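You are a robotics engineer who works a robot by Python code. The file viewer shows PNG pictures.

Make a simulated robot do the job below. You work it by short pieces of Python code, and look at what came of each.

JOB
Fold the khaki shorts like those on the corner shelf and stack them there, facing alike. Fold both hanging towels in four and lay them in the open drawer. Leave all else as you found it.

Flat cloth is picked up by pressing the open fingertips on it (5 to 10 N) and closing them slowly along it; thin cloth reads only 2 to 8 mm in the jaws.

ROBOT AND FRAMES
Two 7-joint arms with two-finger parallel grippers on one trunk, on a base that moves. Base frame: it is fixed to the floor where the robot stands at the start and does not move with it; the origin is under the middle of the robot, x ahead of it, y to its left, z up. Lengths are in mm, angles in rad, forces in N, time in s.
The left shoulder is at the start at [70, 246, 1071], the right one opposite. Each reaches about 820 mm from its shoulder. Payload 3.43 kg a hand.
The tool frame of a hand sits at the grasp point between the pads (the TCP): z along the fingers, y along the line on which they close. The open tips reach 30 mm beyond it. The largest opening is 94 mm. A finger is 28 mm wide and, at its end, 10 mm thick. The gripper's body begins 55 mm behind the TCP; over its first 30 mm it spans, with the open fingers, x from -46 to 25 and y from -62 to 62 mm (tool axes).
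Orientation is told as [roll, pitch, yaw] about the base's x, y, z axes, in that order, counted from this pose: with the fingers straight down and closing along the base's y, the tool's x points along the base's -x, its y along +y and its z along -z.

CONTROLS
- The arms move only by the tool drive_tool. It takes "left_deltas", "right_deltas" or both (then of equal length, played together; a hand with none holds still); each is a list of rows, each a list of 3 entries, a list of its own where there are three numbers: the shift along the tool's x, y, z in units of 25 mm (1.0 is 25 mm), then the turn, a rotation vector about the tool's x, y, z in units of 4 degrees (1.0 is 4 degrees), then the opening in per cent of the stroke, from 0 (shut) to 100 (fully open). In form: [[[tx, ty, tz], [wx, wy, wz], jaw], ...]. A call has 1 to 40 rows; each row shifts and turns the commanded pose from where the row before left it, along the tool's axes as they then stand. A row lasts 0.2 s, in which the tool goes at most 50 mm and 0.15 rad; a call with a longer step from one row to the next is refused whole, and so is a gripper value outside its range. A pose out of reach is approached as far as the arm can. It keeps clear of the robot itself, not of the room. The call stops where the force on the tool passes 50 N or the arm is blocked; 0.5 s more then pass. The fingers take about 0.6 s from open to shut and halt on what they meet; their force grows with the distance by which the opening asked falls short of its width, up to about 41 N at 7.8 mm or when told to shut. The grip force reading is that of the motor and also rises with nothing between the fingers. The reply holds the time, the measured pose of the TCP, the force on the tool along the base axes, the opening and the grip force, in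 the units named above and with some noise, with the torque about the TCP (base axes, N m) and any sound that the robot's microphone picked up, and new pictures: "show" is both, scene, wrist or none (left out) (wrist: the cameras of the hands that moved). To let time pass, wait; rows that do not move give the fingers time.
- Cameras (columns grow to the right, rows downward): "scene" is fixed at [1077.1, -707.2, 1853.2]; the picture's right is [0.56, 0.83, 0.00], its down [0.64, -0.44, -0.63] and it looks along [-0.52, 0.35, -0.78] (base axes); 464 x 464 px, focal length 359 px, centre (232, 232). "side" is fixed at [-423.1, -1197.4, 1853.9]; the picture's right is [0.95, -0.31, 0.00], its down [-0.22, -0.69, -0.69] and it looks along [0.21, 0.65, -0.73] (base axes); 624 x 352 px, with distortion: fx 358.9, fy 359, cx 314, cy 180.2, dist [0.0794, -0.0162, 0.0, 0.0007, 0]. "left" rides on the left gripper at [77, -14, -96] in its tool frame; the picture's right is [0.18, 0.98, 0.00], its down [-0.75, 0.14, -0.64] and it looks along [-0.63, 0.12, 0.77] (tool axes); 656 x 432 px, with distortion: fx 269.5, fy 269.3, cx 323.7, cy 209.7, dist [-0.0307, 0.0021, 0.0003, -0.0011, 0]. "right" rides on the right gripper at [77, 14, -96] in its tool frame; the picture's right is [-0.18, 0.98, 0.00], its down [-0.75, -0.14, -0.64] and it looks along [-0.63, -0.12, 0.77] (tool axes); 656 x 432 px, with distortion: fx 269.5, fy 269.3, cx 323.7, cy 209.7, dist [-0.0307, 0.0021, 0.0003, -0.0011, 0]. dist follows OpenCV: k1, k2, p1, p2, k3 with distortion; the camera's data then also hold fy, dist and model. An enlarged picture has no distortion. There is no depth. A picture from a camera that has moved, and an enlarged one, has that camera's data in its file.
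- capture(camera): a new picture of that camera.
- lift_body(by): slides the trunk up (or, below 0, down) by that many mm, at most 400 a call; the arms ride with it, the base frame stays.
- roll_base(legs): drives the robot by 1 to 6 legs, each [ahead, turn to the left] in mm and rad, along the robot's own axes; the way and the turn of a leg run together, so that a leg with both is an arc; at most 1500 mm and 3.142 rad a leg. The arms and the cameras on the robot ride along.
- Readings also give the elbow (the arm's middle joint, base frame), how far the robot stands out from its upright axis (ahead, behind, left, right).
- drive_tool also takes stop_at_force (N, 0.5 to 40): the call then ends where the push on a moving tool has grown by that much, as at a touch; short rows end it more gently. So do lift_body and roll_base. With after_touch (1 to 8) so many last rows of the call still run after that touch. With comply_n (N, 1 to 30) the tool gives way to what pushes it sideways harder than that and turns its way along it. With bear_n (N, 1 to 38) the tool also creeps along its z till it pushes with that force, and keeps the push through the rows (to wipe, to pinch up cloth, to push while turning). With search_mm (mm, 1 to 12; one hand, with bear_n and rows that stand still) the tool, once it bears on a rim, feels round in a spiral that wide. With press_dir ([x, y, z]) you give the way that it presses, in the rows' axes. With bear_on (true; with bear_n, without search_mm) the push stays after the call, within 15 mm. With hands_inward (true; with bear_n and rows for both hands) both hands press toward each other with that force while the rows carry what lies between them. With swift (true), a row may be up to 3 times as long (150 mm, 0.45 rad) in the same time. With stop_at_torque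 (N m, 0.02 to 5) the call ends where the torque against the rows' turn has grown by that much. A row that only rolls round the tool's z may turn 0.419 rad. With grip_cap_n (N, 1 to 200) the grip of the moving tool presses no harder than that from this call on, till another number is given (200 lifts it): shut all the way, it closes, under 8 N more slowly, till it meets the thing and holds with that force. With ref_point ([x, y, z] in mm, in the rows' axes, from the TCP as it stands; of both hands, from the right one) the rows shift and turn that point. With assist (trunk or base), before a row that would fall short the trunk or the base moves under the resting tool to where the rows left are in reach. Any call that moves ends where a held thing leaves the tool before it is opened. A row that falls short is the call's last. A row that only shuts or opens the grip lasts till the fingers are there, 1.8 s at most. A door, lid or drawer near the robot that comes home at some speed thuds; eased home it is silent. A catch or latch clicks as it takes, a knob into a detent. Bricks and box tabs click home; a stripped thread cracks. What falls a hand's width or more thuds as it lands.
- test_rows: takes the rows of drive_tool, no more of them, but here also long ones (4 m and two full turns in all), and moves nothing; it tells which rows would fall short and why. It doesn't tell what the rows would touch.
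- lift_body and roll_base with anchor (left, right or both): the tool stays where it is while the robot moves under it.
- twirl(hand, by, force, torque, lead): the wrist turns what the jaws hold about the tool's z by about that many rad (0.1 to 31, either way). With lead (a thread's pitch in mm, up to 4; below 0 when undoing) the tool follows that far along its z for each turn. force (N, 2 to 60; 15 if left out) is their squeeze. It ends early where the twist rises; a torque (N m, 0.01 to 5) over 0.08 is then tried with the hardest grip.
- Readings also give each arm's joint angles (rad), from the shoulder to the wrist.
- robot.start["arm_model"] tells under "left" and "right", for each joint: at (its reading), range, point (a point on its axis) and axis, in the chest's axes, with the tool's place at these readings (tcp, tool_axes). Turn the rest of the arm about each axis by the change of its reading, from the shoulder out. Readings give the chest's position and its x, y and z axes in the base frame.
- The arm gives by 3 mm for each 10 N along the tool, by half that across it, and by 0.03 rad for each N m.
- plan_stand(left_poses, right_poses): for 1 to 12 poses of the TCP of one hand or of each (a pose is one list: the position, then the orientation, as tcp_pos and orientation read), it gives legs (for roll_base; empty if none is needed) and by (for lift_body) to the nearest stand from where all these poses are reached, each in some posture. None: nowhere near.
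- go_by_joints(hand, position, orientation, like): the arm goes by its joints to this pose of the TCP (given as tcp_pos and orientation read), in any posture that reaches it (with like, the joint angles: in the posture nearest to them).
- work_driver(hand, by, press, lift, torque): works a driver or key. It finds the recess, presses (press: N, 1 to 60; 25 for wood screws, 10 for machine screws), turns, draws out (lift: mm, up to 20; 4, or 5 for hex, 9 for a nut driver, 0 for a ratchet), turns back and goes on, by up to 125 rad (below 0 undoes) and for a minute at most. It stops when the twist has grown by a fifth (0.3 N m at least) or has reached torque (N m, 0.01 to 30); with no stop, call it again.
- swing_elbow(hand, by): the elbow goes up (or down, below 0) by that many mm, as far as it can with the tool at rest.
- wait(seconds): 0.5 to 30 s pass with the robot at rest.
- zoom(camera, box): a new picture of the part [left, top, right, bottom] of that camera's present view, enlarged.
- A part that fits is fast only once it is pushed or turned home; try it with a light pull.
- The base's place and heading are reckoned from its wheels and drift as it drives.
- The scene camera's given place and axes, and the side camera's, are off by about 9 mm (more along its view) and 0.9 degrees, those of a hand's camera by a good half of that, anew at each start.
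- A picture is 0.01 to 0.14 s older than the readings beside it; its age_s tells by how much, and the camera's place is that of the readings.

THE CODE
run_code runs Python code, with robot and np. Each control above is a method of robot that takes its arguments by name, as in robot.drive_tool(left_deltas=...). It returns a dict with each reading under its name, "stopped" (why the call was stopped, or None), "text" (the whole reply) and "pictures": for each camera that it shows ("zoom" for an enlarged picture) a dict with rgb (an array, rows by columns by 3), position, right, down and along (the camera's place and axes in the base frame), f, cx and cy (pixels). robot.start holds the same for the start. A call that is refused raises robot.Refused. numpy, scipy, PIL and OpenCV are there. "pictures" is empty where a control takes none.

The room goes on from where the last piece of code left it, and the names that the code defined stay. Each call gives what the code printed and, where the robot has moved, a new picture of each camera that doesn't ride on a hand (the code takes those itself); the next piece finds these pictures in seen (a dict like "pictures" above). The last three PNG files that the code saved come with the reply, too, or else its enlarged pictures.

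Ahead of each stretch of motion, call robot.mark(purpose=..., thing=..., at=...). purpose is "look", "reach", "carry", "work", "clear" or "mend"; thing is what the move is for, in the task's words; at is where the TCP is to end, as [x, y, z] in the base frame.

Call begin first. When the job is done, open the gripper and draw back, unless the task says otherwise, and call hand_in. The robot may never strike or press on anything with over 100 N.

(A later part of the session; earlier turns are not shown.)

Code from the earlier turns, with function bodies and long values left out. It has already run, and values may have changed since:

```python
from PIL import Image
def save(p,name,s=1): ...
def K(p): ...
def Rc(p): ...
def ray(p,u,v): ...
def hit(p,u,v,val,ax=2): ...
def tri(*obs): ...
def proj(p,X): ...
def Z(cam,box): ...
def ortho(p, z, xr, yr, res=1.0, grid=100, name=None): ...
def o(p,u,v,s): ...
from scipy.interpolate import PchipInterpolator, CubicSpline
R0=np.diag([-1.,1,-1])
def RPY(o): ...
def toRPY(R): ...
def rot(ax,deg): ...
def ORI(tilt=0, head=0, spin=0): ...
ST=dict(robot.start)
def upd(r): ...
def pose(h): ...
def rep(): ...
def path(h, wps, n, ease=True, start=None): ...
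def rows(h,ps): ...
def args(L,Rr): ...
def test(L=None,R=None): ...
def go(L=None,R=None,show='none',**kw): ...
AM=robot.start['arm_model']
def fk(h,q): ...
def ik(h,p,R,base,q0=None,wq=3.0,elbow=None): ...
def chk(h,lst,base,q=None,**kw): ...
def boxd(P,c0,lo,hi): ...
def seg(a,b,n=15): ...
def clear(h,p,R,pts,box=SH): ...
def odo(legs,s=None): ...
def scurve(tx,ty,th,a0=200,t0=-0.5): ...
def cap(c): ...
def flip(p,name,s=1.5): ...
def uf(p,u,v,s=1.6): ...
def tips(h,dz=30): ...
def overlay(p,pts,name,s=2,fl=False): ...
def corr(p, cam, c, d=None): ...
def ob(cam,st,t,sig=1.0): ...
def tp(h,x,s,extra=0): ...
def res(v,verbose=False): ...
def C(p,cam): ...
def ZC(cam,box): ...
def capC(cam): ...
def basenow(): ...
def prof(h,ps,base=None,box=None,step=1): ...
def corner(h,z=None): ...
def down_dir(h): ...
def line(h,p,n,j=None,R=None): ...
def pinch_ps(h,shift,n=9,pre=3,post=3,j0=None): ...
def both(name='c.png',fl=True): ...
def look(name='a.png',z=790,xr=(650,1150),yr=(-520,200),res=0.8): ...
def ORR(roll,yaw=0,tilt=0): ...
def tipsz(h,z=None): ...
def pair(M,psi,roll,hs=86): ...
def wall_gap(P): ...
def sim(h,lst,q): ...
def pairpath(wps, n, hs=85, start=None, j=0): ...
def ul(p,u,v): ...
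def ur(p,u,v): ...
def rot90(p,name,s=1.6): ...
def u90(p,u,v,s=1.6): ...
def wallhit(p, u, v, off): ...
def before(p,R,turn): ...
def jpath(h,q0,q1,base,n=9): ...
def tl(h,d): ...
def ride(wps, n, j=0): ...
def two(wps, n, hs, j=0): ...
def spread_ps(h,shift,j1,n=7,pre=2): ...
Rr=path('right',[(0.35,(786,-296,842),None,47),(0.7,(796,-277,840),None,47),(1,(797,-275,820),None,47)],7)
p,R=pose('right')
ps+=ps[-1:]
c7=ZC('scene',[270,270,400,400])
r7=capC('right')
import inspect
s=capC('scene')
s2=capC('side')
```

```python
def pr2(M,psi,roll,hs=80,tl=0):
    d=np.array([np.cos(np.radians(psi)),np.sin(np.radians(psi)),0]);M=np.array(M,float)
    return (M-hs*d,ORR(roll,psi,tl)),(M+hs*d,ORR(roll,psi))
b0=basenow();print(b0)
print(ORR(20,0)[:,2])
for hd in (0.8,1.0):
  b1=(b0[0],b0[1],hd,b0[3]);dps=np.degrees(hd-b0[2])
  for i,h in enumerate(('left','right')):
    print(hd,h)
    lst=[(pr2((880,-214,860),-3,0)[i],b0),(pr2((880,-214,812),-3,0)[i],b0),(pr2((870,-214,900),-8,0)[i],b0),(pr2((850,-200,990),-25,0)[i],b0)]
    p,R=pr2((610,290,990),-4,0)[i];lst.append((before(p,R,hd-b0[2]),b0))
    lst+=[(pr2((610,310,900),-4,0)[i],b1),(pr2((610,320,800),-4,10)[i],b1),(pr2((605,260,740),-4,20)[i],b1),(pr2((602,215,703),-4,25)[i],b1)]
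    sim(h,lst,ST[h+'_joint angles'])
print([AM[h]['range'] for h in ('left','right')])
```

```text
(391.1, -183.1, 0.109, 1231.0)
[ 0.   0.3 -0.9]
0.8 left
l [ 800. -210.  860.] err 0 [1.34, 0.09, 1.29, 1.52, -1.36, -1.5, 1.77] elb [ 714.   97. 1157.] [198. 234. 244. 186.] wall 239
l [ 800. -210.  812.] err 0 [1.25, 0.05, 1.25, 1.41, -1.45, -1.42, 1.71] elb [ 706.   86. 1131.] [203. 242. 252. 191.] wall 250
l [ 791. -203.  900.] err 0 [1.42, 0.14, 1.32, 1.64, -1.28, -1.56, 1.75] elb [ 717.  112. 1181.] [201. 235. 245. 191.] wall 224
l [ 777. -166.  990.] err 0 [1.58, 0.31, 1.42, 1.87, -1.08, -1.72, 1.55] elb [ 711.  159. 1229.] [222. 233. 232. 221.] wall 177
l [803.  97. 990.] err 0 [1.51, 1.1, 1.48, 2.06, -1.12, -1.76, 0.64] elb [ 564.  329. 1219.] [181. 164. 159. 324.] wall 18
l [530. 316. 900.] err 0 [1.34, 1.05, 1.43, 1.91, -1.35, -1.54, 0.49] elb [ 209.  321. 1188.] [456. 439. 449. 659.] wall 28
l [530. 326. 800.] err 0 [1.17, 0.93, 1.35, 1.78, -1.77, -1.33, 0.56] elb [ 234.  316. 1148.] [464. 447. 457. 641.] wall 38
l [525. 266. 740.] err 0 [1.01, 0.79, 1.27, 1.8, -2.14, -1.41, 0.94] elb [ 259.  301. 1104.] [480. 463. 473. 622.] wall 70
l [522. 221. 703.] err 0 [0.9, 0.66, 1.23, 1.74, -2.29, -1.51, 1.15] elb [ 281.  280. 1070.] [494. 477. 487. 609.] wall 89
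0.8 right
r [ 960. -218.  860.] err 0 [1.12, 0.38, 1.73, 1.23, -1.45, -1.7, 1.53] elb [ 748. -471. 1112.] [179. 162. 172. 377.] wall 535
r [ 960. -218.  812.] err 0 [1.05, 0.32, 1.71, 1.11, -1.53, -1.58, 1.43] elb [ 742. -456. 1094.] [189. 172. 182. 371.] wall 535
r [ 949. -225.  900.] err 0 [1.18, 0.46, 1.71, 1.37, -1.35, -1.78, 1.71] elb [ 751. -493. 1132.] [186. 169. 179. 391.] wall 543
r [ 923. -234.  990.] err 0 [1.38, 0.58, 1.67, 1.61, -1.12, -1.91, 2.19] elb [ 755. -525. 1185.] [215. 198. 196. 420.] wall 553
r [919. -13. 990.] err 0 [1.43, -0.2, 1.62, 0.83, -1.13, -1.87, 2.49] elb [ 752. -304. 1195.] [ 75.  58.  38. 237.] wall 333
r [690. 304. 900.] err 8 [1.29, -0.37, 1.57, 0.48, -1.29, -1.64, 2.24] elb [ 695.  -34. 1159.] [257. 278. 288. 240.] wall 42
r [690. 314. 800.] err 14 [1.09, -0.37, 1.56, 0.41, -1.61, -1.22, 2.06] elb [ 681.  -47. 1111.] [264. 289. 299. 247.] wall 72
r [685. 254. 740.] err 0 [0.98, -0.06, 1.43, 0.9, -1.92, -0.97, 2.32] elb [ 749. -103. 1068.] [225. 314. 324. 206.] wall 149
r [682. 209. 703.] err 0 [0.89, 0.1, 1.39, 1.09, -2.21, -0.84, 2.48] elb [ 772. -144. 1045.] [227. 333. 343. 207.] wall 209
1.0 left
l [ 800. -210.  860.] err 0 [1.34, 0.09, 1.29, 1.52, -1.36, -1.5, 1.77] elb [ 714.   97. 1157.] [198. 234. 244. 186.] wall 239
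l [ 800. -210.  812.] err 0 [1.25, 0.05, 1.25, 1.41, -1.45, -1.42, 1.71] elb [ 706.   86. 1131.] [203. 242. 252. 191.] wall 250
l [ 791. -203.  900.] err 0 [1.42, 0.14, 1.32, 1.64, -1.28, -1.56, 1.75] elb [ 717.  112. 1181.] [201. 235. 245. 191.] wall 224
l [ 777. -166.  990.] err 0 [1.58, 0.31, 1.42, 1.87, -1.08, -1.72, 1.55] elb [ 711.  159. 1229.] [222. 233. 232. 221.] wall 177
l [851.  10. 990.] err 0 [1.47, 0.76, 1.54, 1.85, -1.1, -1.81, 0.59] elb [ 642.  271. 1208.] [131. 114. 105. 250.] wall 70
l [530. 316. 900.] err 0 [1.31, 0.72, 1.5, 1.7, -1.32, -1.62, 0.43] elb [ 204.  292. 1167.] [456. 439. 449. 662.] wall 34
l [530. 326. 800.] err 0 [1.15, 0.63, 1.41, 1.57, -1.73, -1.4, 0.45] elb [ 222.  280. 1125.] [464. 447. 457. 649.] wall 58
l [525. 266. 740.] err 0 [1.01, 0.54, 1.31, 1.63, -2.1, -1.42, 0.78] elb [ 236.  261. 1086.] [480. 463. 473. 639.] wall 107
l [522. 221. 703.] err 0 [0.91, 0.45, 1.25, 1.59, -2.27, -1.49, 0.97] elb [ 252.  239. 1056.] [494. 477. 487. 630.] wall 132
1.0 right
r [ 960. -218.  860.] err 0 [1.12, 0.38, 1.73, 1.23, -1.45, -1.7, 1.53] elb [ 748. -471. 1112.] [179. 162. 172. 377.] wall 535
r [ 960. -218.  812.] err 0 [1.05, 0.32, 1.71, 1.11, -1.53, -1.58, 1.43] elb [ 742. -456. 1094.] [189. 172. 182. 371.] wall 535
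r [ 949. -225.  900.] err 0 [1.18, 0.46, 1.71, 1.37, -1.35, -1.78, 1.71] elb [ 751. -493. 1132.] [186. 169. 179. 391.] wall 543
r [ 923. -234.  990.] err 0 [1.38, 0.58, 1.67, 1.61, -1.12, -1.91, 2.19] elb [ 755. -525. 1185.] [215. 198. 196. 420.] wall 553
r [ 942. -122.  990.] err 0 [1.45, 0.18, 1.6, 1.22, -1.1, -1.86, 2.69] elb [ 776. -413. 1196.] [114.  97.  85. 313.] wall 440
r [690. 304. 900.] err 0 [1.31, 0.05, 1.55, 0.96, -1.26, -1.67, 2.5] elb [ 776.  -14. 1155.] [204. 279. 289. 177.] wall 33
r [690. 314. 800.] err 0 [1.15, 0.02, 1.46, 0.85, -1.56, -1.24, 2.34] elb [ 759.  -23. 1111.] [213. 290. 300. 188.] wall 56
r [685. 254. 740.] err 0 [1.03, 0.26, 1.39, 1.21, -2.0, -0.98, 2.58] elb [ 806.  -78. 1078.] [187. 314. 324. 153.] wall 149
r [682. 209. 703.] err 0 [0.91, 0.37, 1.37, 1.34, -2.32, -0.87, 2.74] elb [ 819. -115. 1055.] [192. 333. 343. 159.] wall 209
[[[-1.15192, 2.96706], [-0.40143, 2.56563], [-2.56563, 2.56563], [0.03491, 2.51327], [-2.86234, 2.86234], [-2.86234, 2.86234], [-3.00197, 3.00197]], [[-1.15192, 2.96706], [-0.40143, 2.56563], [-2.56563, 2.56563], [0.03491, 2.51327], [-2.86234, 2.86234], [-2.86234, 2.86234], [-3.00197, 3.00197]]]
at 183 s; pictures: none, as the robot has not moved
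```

```python
pl,Rl=pose('left');pr,Rr_=pose('right')
L=path('left',[(0.2,(778,-100,848),ORI(38,0),47),(0.6,(782,-120,866),ORI(14,-1),48),(1,(799,-207,858),ORR(0,-3),50)],14)
R=path('right',[(0.2,(792,-289,848),ORI(38,0),75),(0.6,(925,-283,868),ORI(14,-1),58),(1,(958,-215,858),ORR(0,-3),50)],14)
r=test(L,R)
```

```text
left_deltas max step 21.9 mm 5.1 deg
right_deltas max step 37.9 mm 5.1 deg
every row is in reach
at 183 s; pictures: scene, side
```

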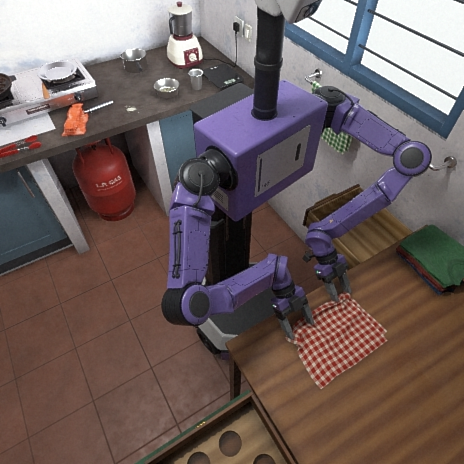

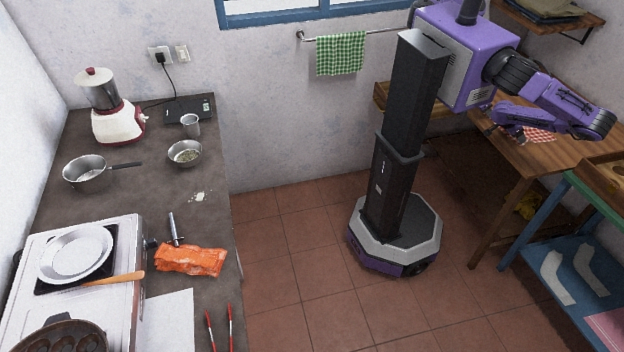

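```python
robot.mark(purpose='reach',thing='red towel',at=[880,-211,858])
go(L,R);rep()
l=capC('left');r=capC('right')
a=ortho(l,788,(740,1040),(-400,-20),0.5,grid=50);b=ortho(r,788,(740,1040),(-400,-20),0.5,grid=50)
Image.fromarray(np.vstack([np.array(a),np.array(b)])).save('a.png')
look('b.png',z=790,xr=(650,1100),yr=(-450,50),res=0.5)
Image.fromarray(np.vstack([l['rgb'][::-1,::-1],r['rgb'][::-1,::-1]])).resize((984,1296),Image.LANCZOS).save('c.png')
```

```text
left [ 798.6 -207.4  858.3] [ 0.1  0.2 -3.1] gap 47.5 gf 0.1 F [ 0.1  0.2 -0.3] elb [726.0, 70.0, 1223.0] q [1.6, -0.02, 1.02, 1.53, -1.18, -1.2, 1.69]
right [ 957.7 -216.3  856.9] [ 0.  -0.1 -3.2] gap 48.2 gf 0.1 F [-1.9  0.2 -0.1] elb [764.0, -469.0, 1155.0] q [1.31, 0.37, 1.41, 1.23, -1.29, -1.49, 1.5]
base [392.4, -181.4, 0.109] chest [391.4, -183.1, 1231.2] stopped None t 186.2
at 186 s; pictures: scene, side, a.png, b.png, c.png
```

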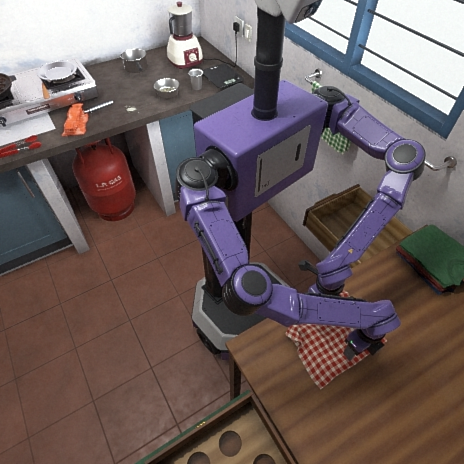

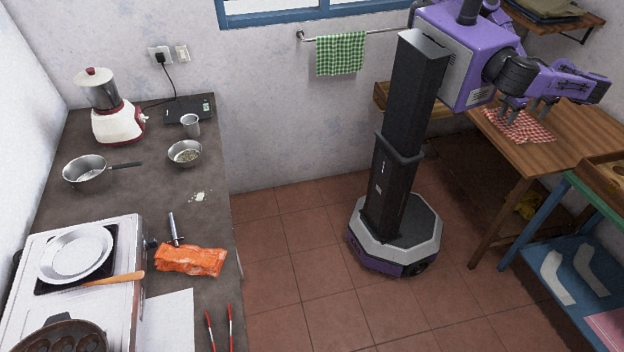

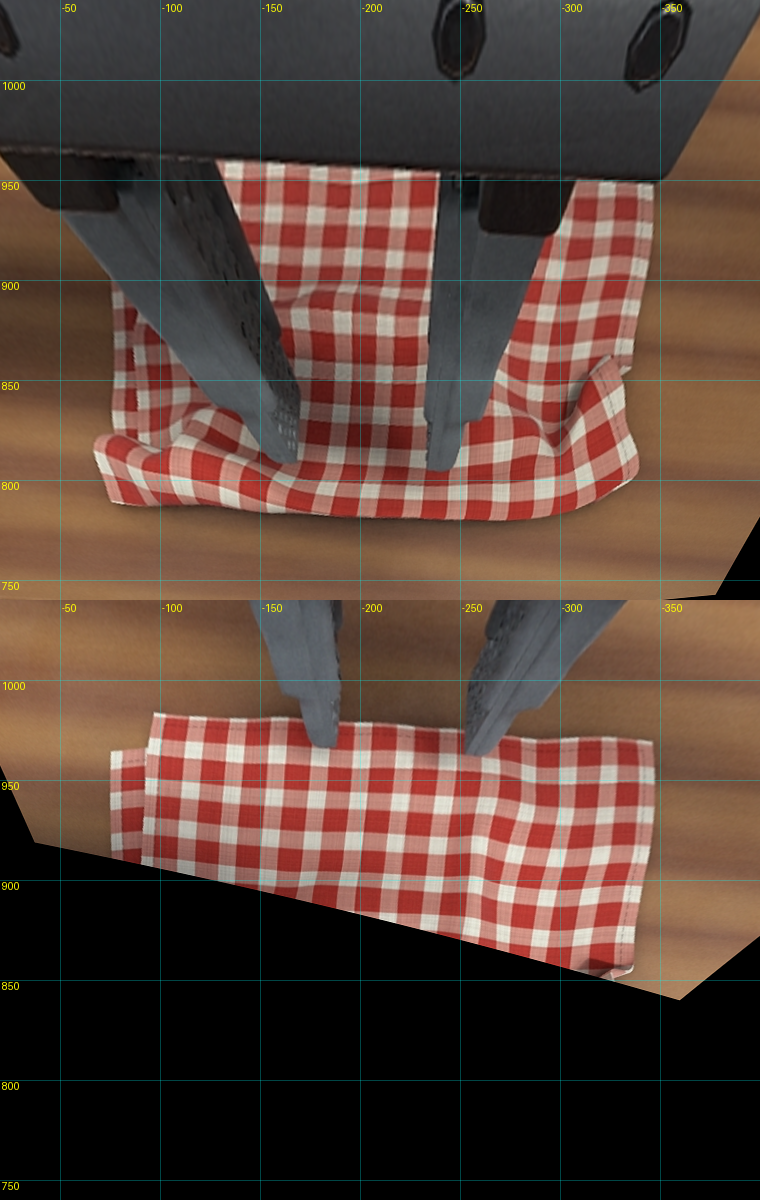

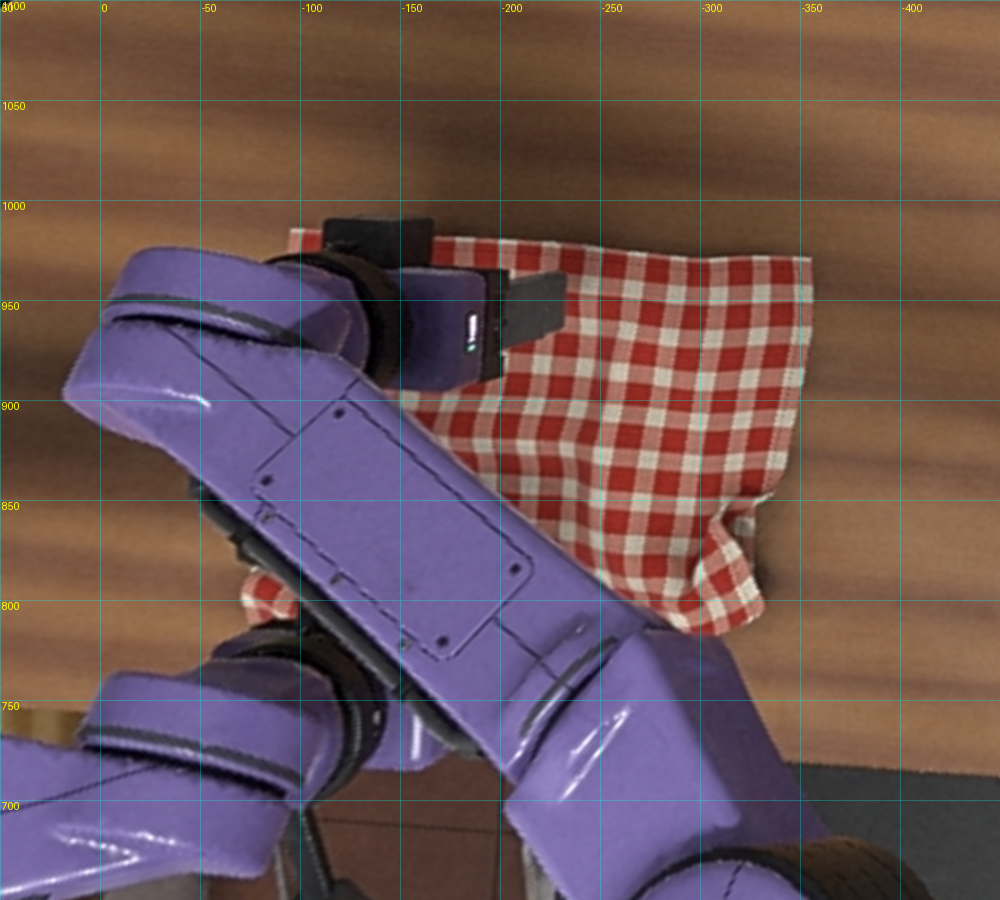

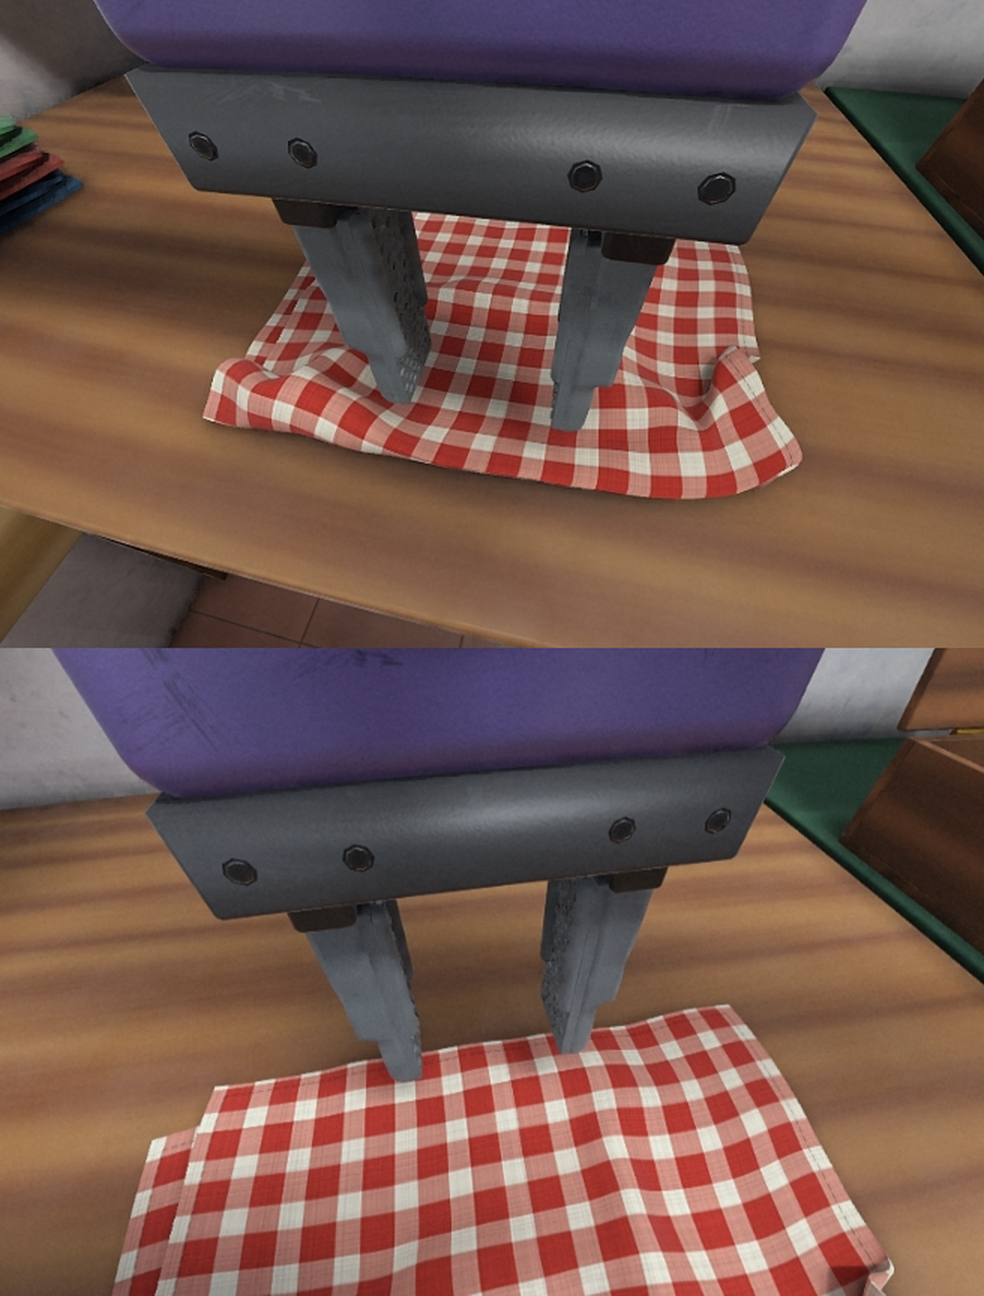

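```python
z=ZC('side',[470,70,574,150]);save(z,'a.png',1.5)
L=line('left',(794,-202,826),3,50,ORR(0,-2));R=line('right',(949,-207,826),3,50,ORR(0,-2))
test(L,R)
L=line('left',(796,-202,826),3,50,ORR(0,-2));R=line('right',(944,-207,826),3,50,ORR(0,-2))
test(L,R)
```

```text
left_deltas max step 11.0 mm 0.4 deg
right_deltas max step 11.1 mm 0.4 deg
every row is in reach
left_deltas max step 11.0 mm 0.4 deg
right_deltas max step 11.7 mm 0.4 deg
every row is in reach
at 186 s; pictures: scene, side, a.png
```

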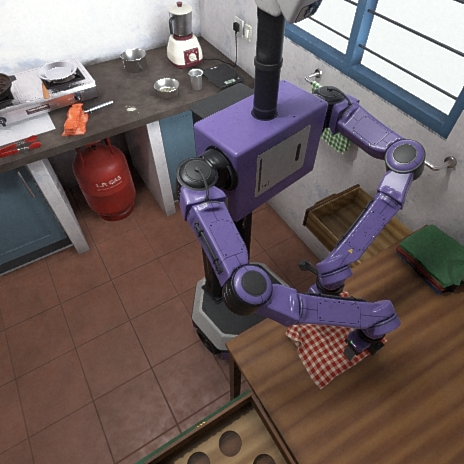

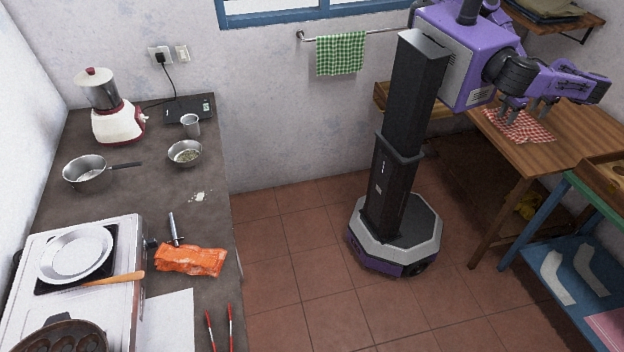

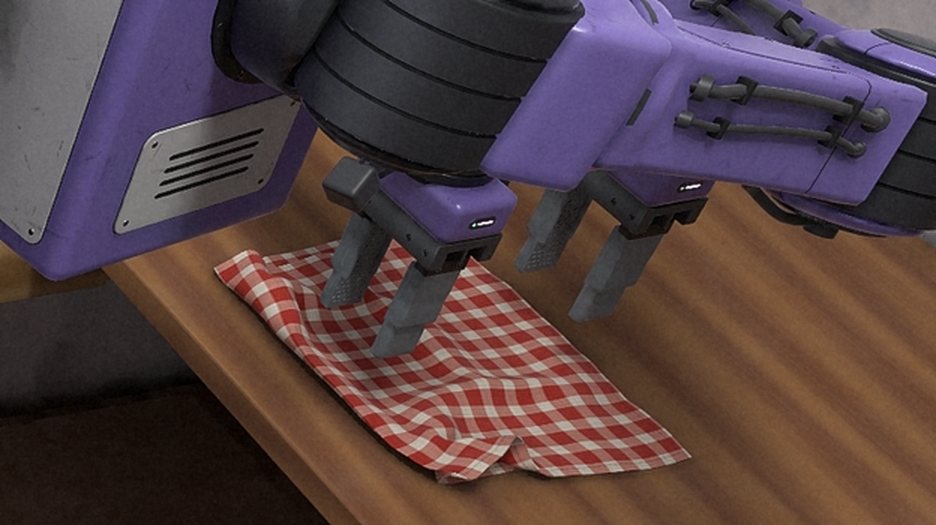

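```python
robot.mark(purpose='reach',thing='red towel',at=[872,-205,814])
L=path('left',[(1,(798,-202,817),ORR(0,-2),50)],5);R=path('right',[(1,(947,-207,817),ORR(0,-2),50)],5)
go(L,R);rep()
L=pinch_ps('left',[0,0,0],n=8,pre=5);R=pinch_ps('right',[0,0,0],n=8,pre=5)
r=go(L,R,bear_n=7);rep()
l,r=both('c.png');z=ZC('side',[470,70,574,150]);save(z,'a.png',1.5)
```

```text
left [ 798.5 -201.4  816.9] [-0.2 -0.1 -2.1] gap 44.6 gf 0.1 F [-0.2  0.2  0.8] elb [724.0, 63.0, 1201.0] q [1.52, -0.04, 0.95, 1.46, -1.25, -1.11, 1.67]
right [ 947.6 -207.1  816.9] [ 0.  -0.1 -2.2] gap 48.2 gf 0.2 F [-0.7  0.3  0.1] elb [759.0, -454.0, 1134.0] q [1.24, 0.32, 1.4, 1.16, -1.36, -1.42, 1.46]
base [392.4, -181.4, 0.109] chest [391.5, -183.2, 1231.5] stopped None t 188.0
left [ 798.1 -202.   812.4] [-0.2 -0.3 -2.2] gap 2.6 gf 19.5 F [1.1 0.5 6.3] elb [724.0, 60.0, 1199.0] q [1.52, -0.05, 0.94, 1.45, -1.25, -1.09, 1.66]
right [ 947.2 -205.9  812.5] [ 0.1 -0.1 -2.1] gap 7.9 gf 15.9 F [-2.3  0.7  7. ] elb [759.0, -451.0, 1133.0] q [1.24, 0.3, 1.38, 1.14, -1.35, -1.4, 1.44]
base [392.4, -181.4, 0.109] chest [389.7, -182.9, 1231.5] stopped None t 197.6
at 198 s; pictures: scene, side, c.png, a.png
```

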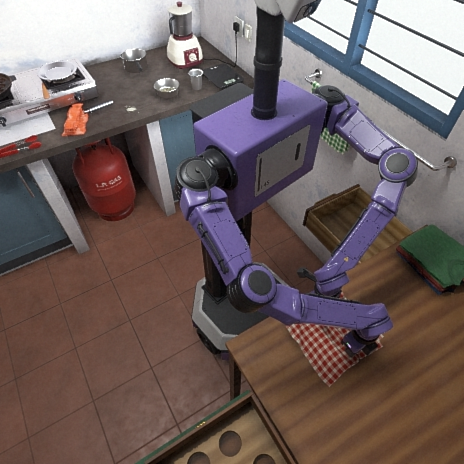

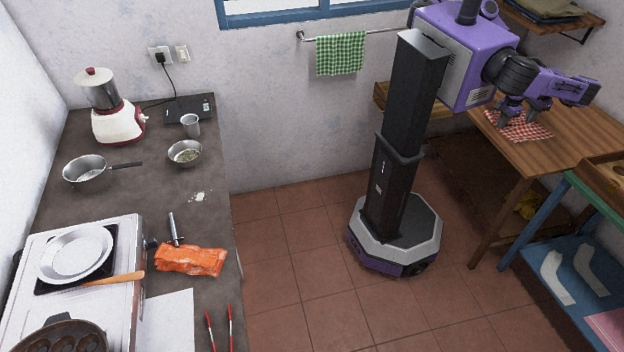

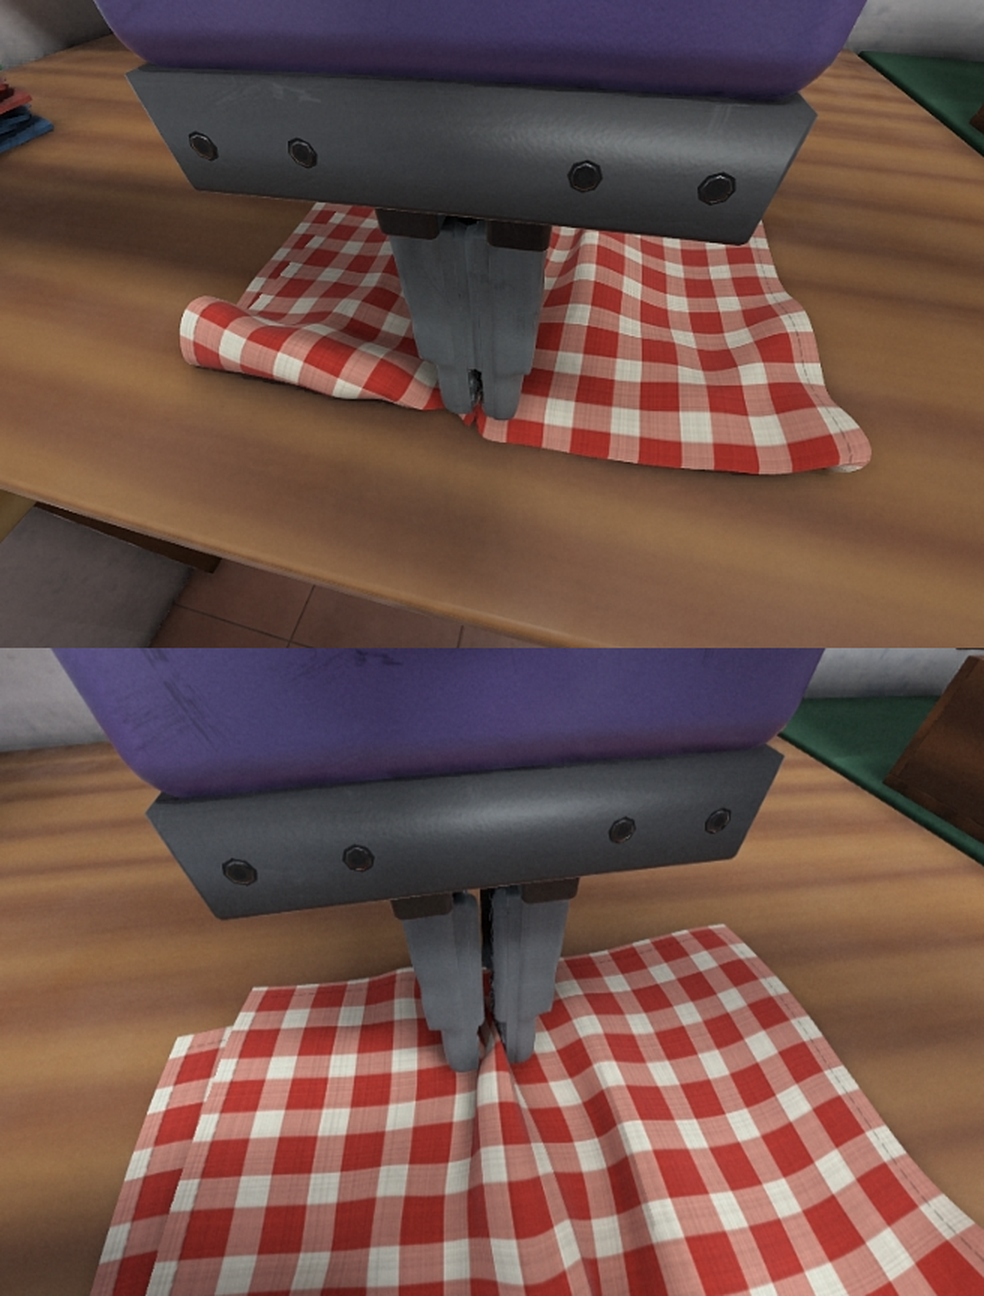

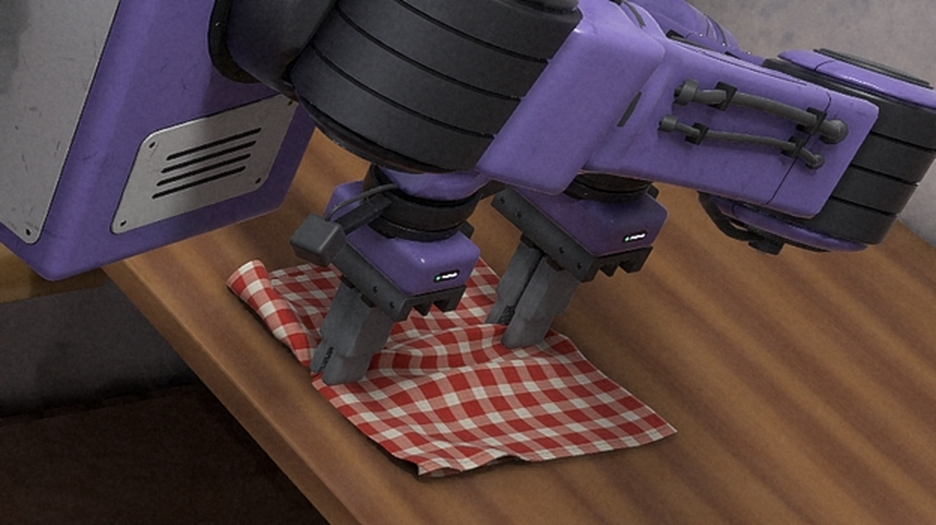

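```python
def pairLN(wps,n,j=0):
    # left near / right far; wps (t, middle, psi, roll, half separation)
    pl,Rl=pose('left');pr,_=pose('right');d=pr-pl
    psi=np.degrees(np.arctan2(d[1],d[0]));Q=rot('z',-psi)@Rl@R0
    st=list((pl+pr)/2)+[psi,np.degrees(np.arctan2(Q[2,1],Q[1,1])),np.linalg.norm(d)/2]
    ts=np.array([0]+[w[0] for w in wps],float);V=np.array([st]+[list(w[1])+list(w[2:5]) for w in wps],float)
    a=min(0.25,3/n);uu=np.linspace(0,1,1001);v=np.minimum(1,np.minimum(uu,1-uu)/a+0.15);s=np.cumsum(v);s=(s-s[0])/(s[-1]-s[0]);u=np.interp(np.arange(1,n+1)/n,uu,s)
    X=PchipInterpolator(ts/ts[-1],V)(np.clip(u,0,1));L=[];Rr=[]
    for x in X:
        l,r_=pr2(x[:3],x[3],x[4],x[5]);L.append((l[0],l[1],j));Rr.append((r_[0],r_[1],j))
    return L,Rr
robot.mark(purpose='work',thing='red towel',at=[872,-204,965])
L,R=pairLN([(1,(872,-204,965),-3,0,76)],11)
go(L,R);rep()
l,r=both('c.png');z=ZC('side',[470,60,574,150]);save(z,'a.png',1.5);z=ZC('scene',[270,270,420,400]);save(z,'b.png',1.5)
```

```text
left [ 797.7 -199.8  961.3] [ 0.1  0.3 -2.7] gap 2.6 gf 19.0 F [ 1.1 -0.3 -0.7] elb [718.0, 92.0, 1296.0] q [1.84, 0.07, 1.1, 1.69, -0.96, -1.3, 1.71]
right [ 948.7 -209.   960.5] [-0.2  0.2 -3. ] gap 3.3 gf 40.6 F [-1.7  0.1 -0.7] elb [770.0, -486.0, 1211.0] q [1.51, 0.43, 1.42, 1.41, -1.09, -1.67, 1.65]
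base [392.4, -181.4, 0.109] chest [391.5, -183.2, 1231.3] stopped None t 200.3
at 202 s; pictures: scene, side, c.png, a.png, b.png
```

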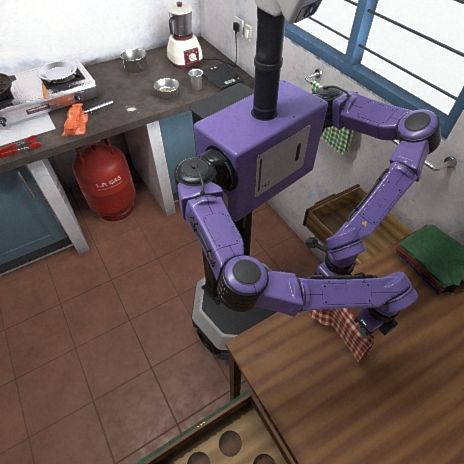

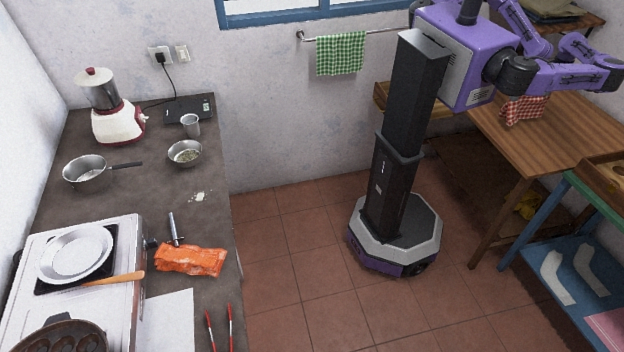

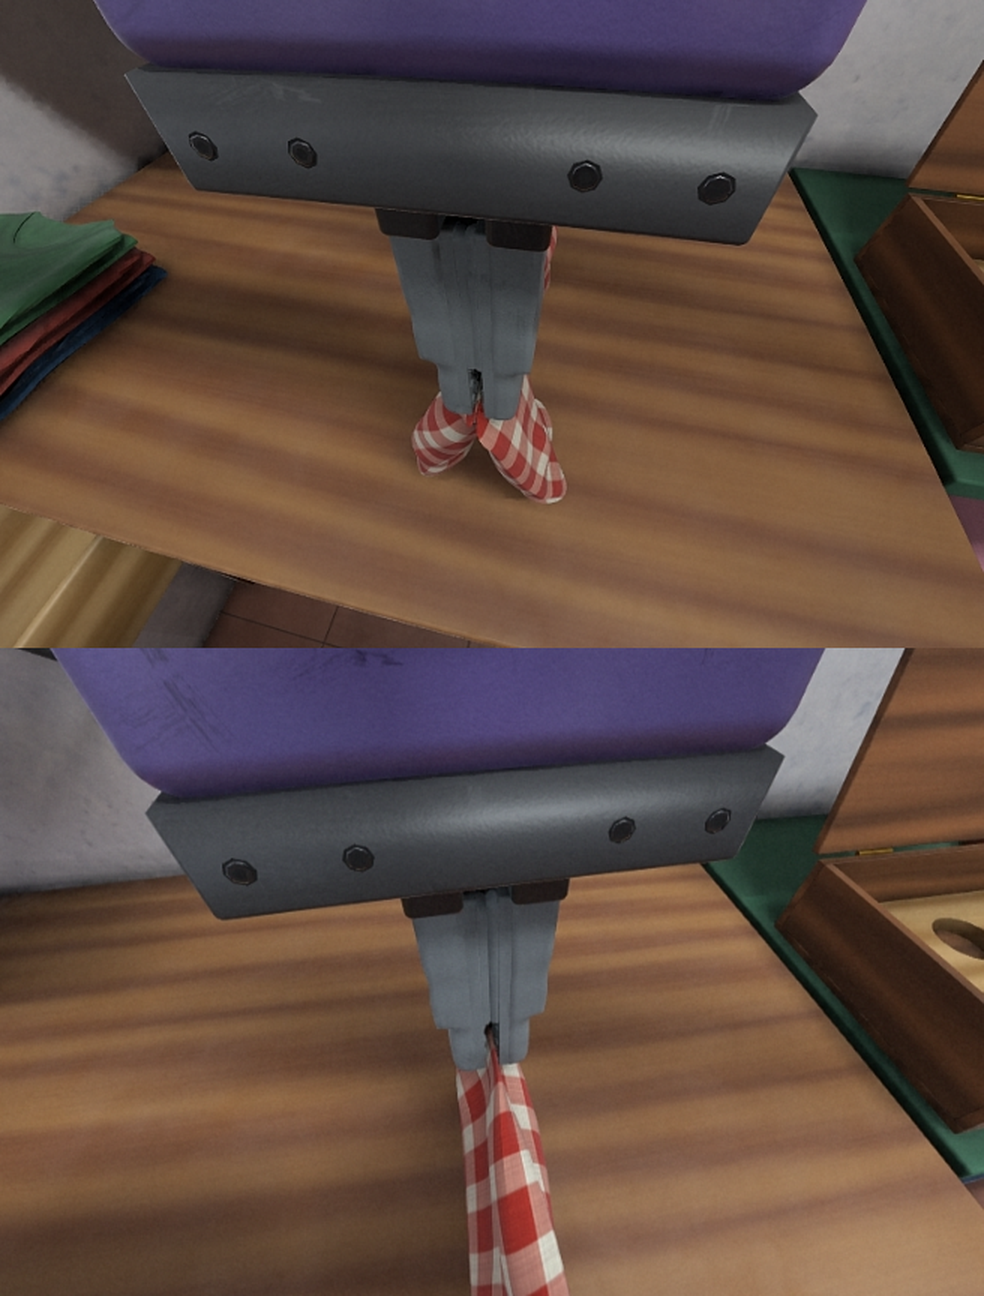

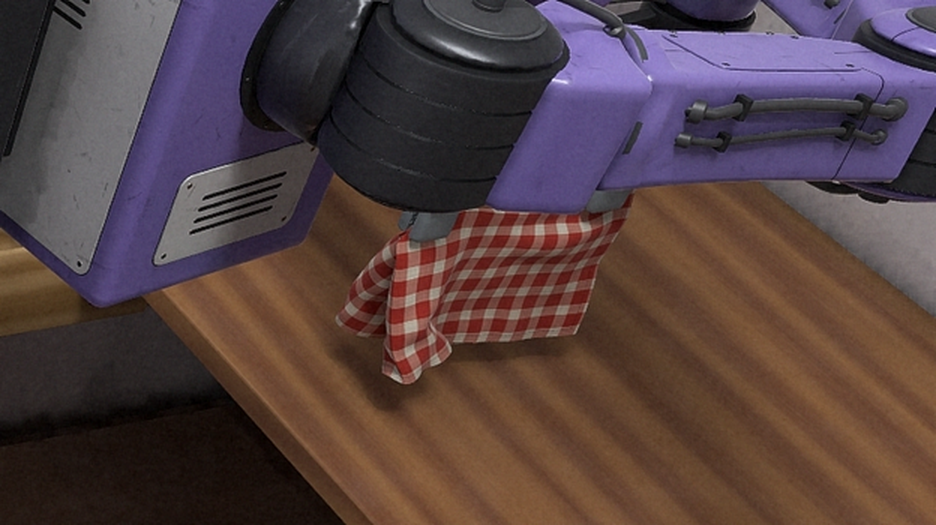

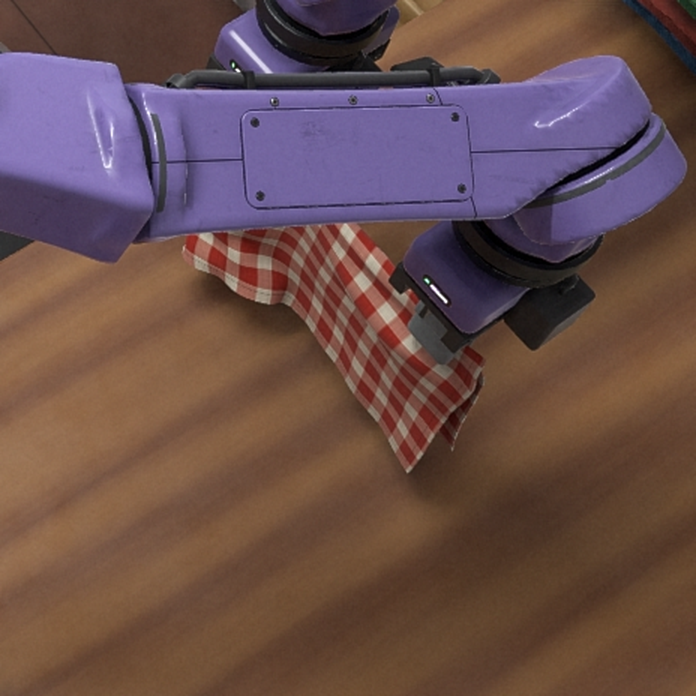

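```python
turn=0.89;b0=basenow();b1=(b0[0],b0[1],b0[2]+turn,b0[3])
Mp,_=before((612,225,1005),np.eye(3),turn);print(Mp)
L,R=pairLN([(1,Mp,-4-np.degrees(turn),0,76)],12)
test(L,R)
for i,(h,ps) in enumerate((('left',L),('right',R))):
    lst=[((p,Q),b0) for p,Q,j in ps[2::3]]
    lst+=[(pr2((612,225,1005),-4,0,76)[i],b1),(pr2((610,245,920),-4,12,76)[i],b1),(pr2((610,300,810),-4,20,76)[i],b1),(pr2((608,260,745),-4,24,76)[i],b1),(pr2((605,215,710),-4,26,76)[i],b1)]
    sim(h,lst,ST[h+'_joint angles'])
```

```text
[ 847.5  -97.6 1005. ]
left_deltas max step 18.1 mm 5.2 deg
right_deltas max step 10.3 mm 5.2 deg
every row is in reach
l [ 795. -166.  970.] err 0 [1.85, 0.19, 1.11, 1.8, -1.0, -1.33, 1.53] elb [ 711.  128. 1299.] [218. 215. 218. 235.] wall 208
l [ 794. -114.  983.] err 0 [1.86, 0.38, 1.13, 1.92, -1.02, -1.39, 1.22] elb [ 694.  181. 1299.] [207. 191. 190. 251.] wall 156
l [799. -65. 996.] err 0 [1.86, 0.56, 1.15, 1.99, -1.03, -1.46, 0.89] elb [ 671.  227. 1294.] [190. 173. 167. 267.] wall 113
l [ 804.  -35. 1005.] err 0 [1.86, 0.66, 1.17, 2.01, -1.01, -1.51, 0.66] elb [ 655.  250. 1290.] [183. 166. 155. 277.] wall 90
l [ 536.  230. 1005.] err 0 [1.86, 0.66, 1.17, 2.01, -1.01, -1.51, 0.66] elb [ 220.  294. 1290.] [452. 435. 436. 657.] wall 73
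l [534. 250. 920.] err 0 [1.71, 0.59, 1.05, 1.99, -1.45, -1.42, 0.81] elb [ 243.  298. 1253.] [446. 429. 439. 632.] wall 74
l [534. 305. 810.] err 0 [1.49, 0.49, 0.95, 1.71, -1.82, -1.24, 0.8] elb [ 268.  294. 1192.] [458. 441. 451. 612.] wall 67
l [532. 265. 745.] err 0 [1.32, 0.37, 0.91, 1.63, -2.02, -1.27, 1.01] elb [ 295.  277. 1145.] [474. 457. 467. 591.] wall 91
l [529. 220. 710.] err 0 [1.21, 0.28, 0.88, 1.59, -2.11, -1.34, 1.18] elb [ 314.  259. 1113.] [486. 469. 479. 578.] wall 108
r [ 942. -201.  970.] err 0 [1.55, 0.43, 1.4, 1.44, -1.07, -1.66, 1.86] elb [ 771. -485. 1220.] [174. 157. 159. 383.] wall 520
r [ 926. -188.  983.] err 0 [1.61, 0.41, 1.36, 1.49, -1.02, -1.65, 2.18] elb [ 773. -480. 1236.] [172. 155. 152. 381.] wall 507
r [ 906. -172.  996.] err 0 [1.68, 0.39, 1.31, 1.55, -0.98, -1.62, 2.51] elb [ 773. -473. 1254.] [172. 155. 147. 378.] wall 493
r [ 891. -160. 1005.] err 0 [1.73, 0.36, 1.29, 1.58, -0.95, -1.6, 2.73] elb [ 773. -466. 1267.] [174. 157. 146. 375.] wall 482
r [ 688.  220. 1005.] err 0 [1.73, 0.36, 1.29, 1.58, -0.95, -1.6, 2.73] elb [ 851.  -65. 1267.] [199. 287. 284. 171.] wall 118
r [686. 240. 920.] err 0 [1.56, 0.37, 1.24, 1.61, -1.4, -1.27, 2.73] elb [ 855.  -66. 1218.] [165. 277. 287. 138.] wall 138
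r [686. 295. 810.] err 0 [1.32, 0.18, 1.18, 1.22, -1.69, -0.95, 2.59] elb [ 807.  -37. 1149.] [182. 292. 302. 147.] wall 108
r [684. 255. 745.] err 0 [1.19, 0.24, 1.13, 1.27, -2.03, -0.8, 2.76] elb [ 814.  -60. 1113.] [178. 314. 324. 141.] wall 161
r [681. 210. 710.] err 0 [1.09, 0.33, 1.13, 1.37, -2.31, -0.78, 2.93] elb [ 826.  -89. 1089.] [177. 331. 341. 140.] wall 212
at 202 s; pictures: scene, side
```

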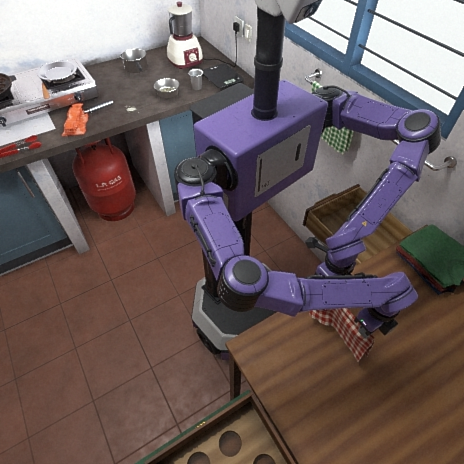

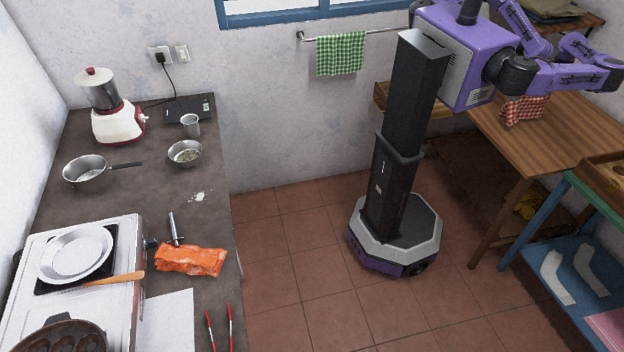

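```python
turn=0.82
robot.mark(purpose='carry',thing='red towel',at=[660,180,1005])
L,R=pairLN([(1,(842,-140,1005),-33,0,76)],8)
go(L,R);rep()
e=np.array(ST['left_elbow'])[:2]-np.array(ST['chest position'])[:2];print('left elbow radius',np.linalg.norm(e))
if np.linalg.norm(e)<490:
    r=upd(robot.roll_base(legs=[[0,turn]]));rep()
    l,r=both('c.png')
    z=ZC('scene',[280,150,440,310]);save(z,'b.png',1.5)
```

```text
left [ 778.3  -98.7 1004.5] [  0.2   0.  -32.9] gap 2.6 gf 18.7 F [ 1.4 -1.9 -0.9] elb [682.0, 203.0, 1306.0] q [1.89, 0.47, 1.16, 2.02, -1.0, -1.45, 1.2]
right [ 906.  -181.3 1005.2] [  0.1   0.1 -32.9] gap 3.3 gf 41.1 F [-2.1  1.  -0.8] elb [770.0, -484.0, 1253.0] q [1.67, 0.42, 1.35, 1.57, -0.98, -1.66, 2.31]
base [392.4, -181.4, 0.109] chest [391.5, -183.2, 1231.4] stopped None t 204.3
left elbow radius 483.26047841717826
left [ 594.3  157.2 1005.3] [ 0.1  0.  14. ] gap 2.6 gf 18.7 F [ 1.7  0.5 -0.3] elb [308.0, 293.0, 1306.0] q [1.9, 0.47, 1.16, 2.02, -1.0, -1.45, 1.2]
right [ 741.8  193.3 1004. ] [ 0.1  0.2 13.8] gap 3.3 gf 40.6 F [-2.  -0.6 -0.7] elb [870.0, -112.0, 1250.0] q [1.66, 0.43, 1.36, 1.58, -0.98, -1.67, 2.32]
base [386.5, -184.4, 0.925] chest [391.7, -183.2, 1231.4] stopped None t 207.3
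at 208 s; pictures: scene, side, c.png, b.png
```

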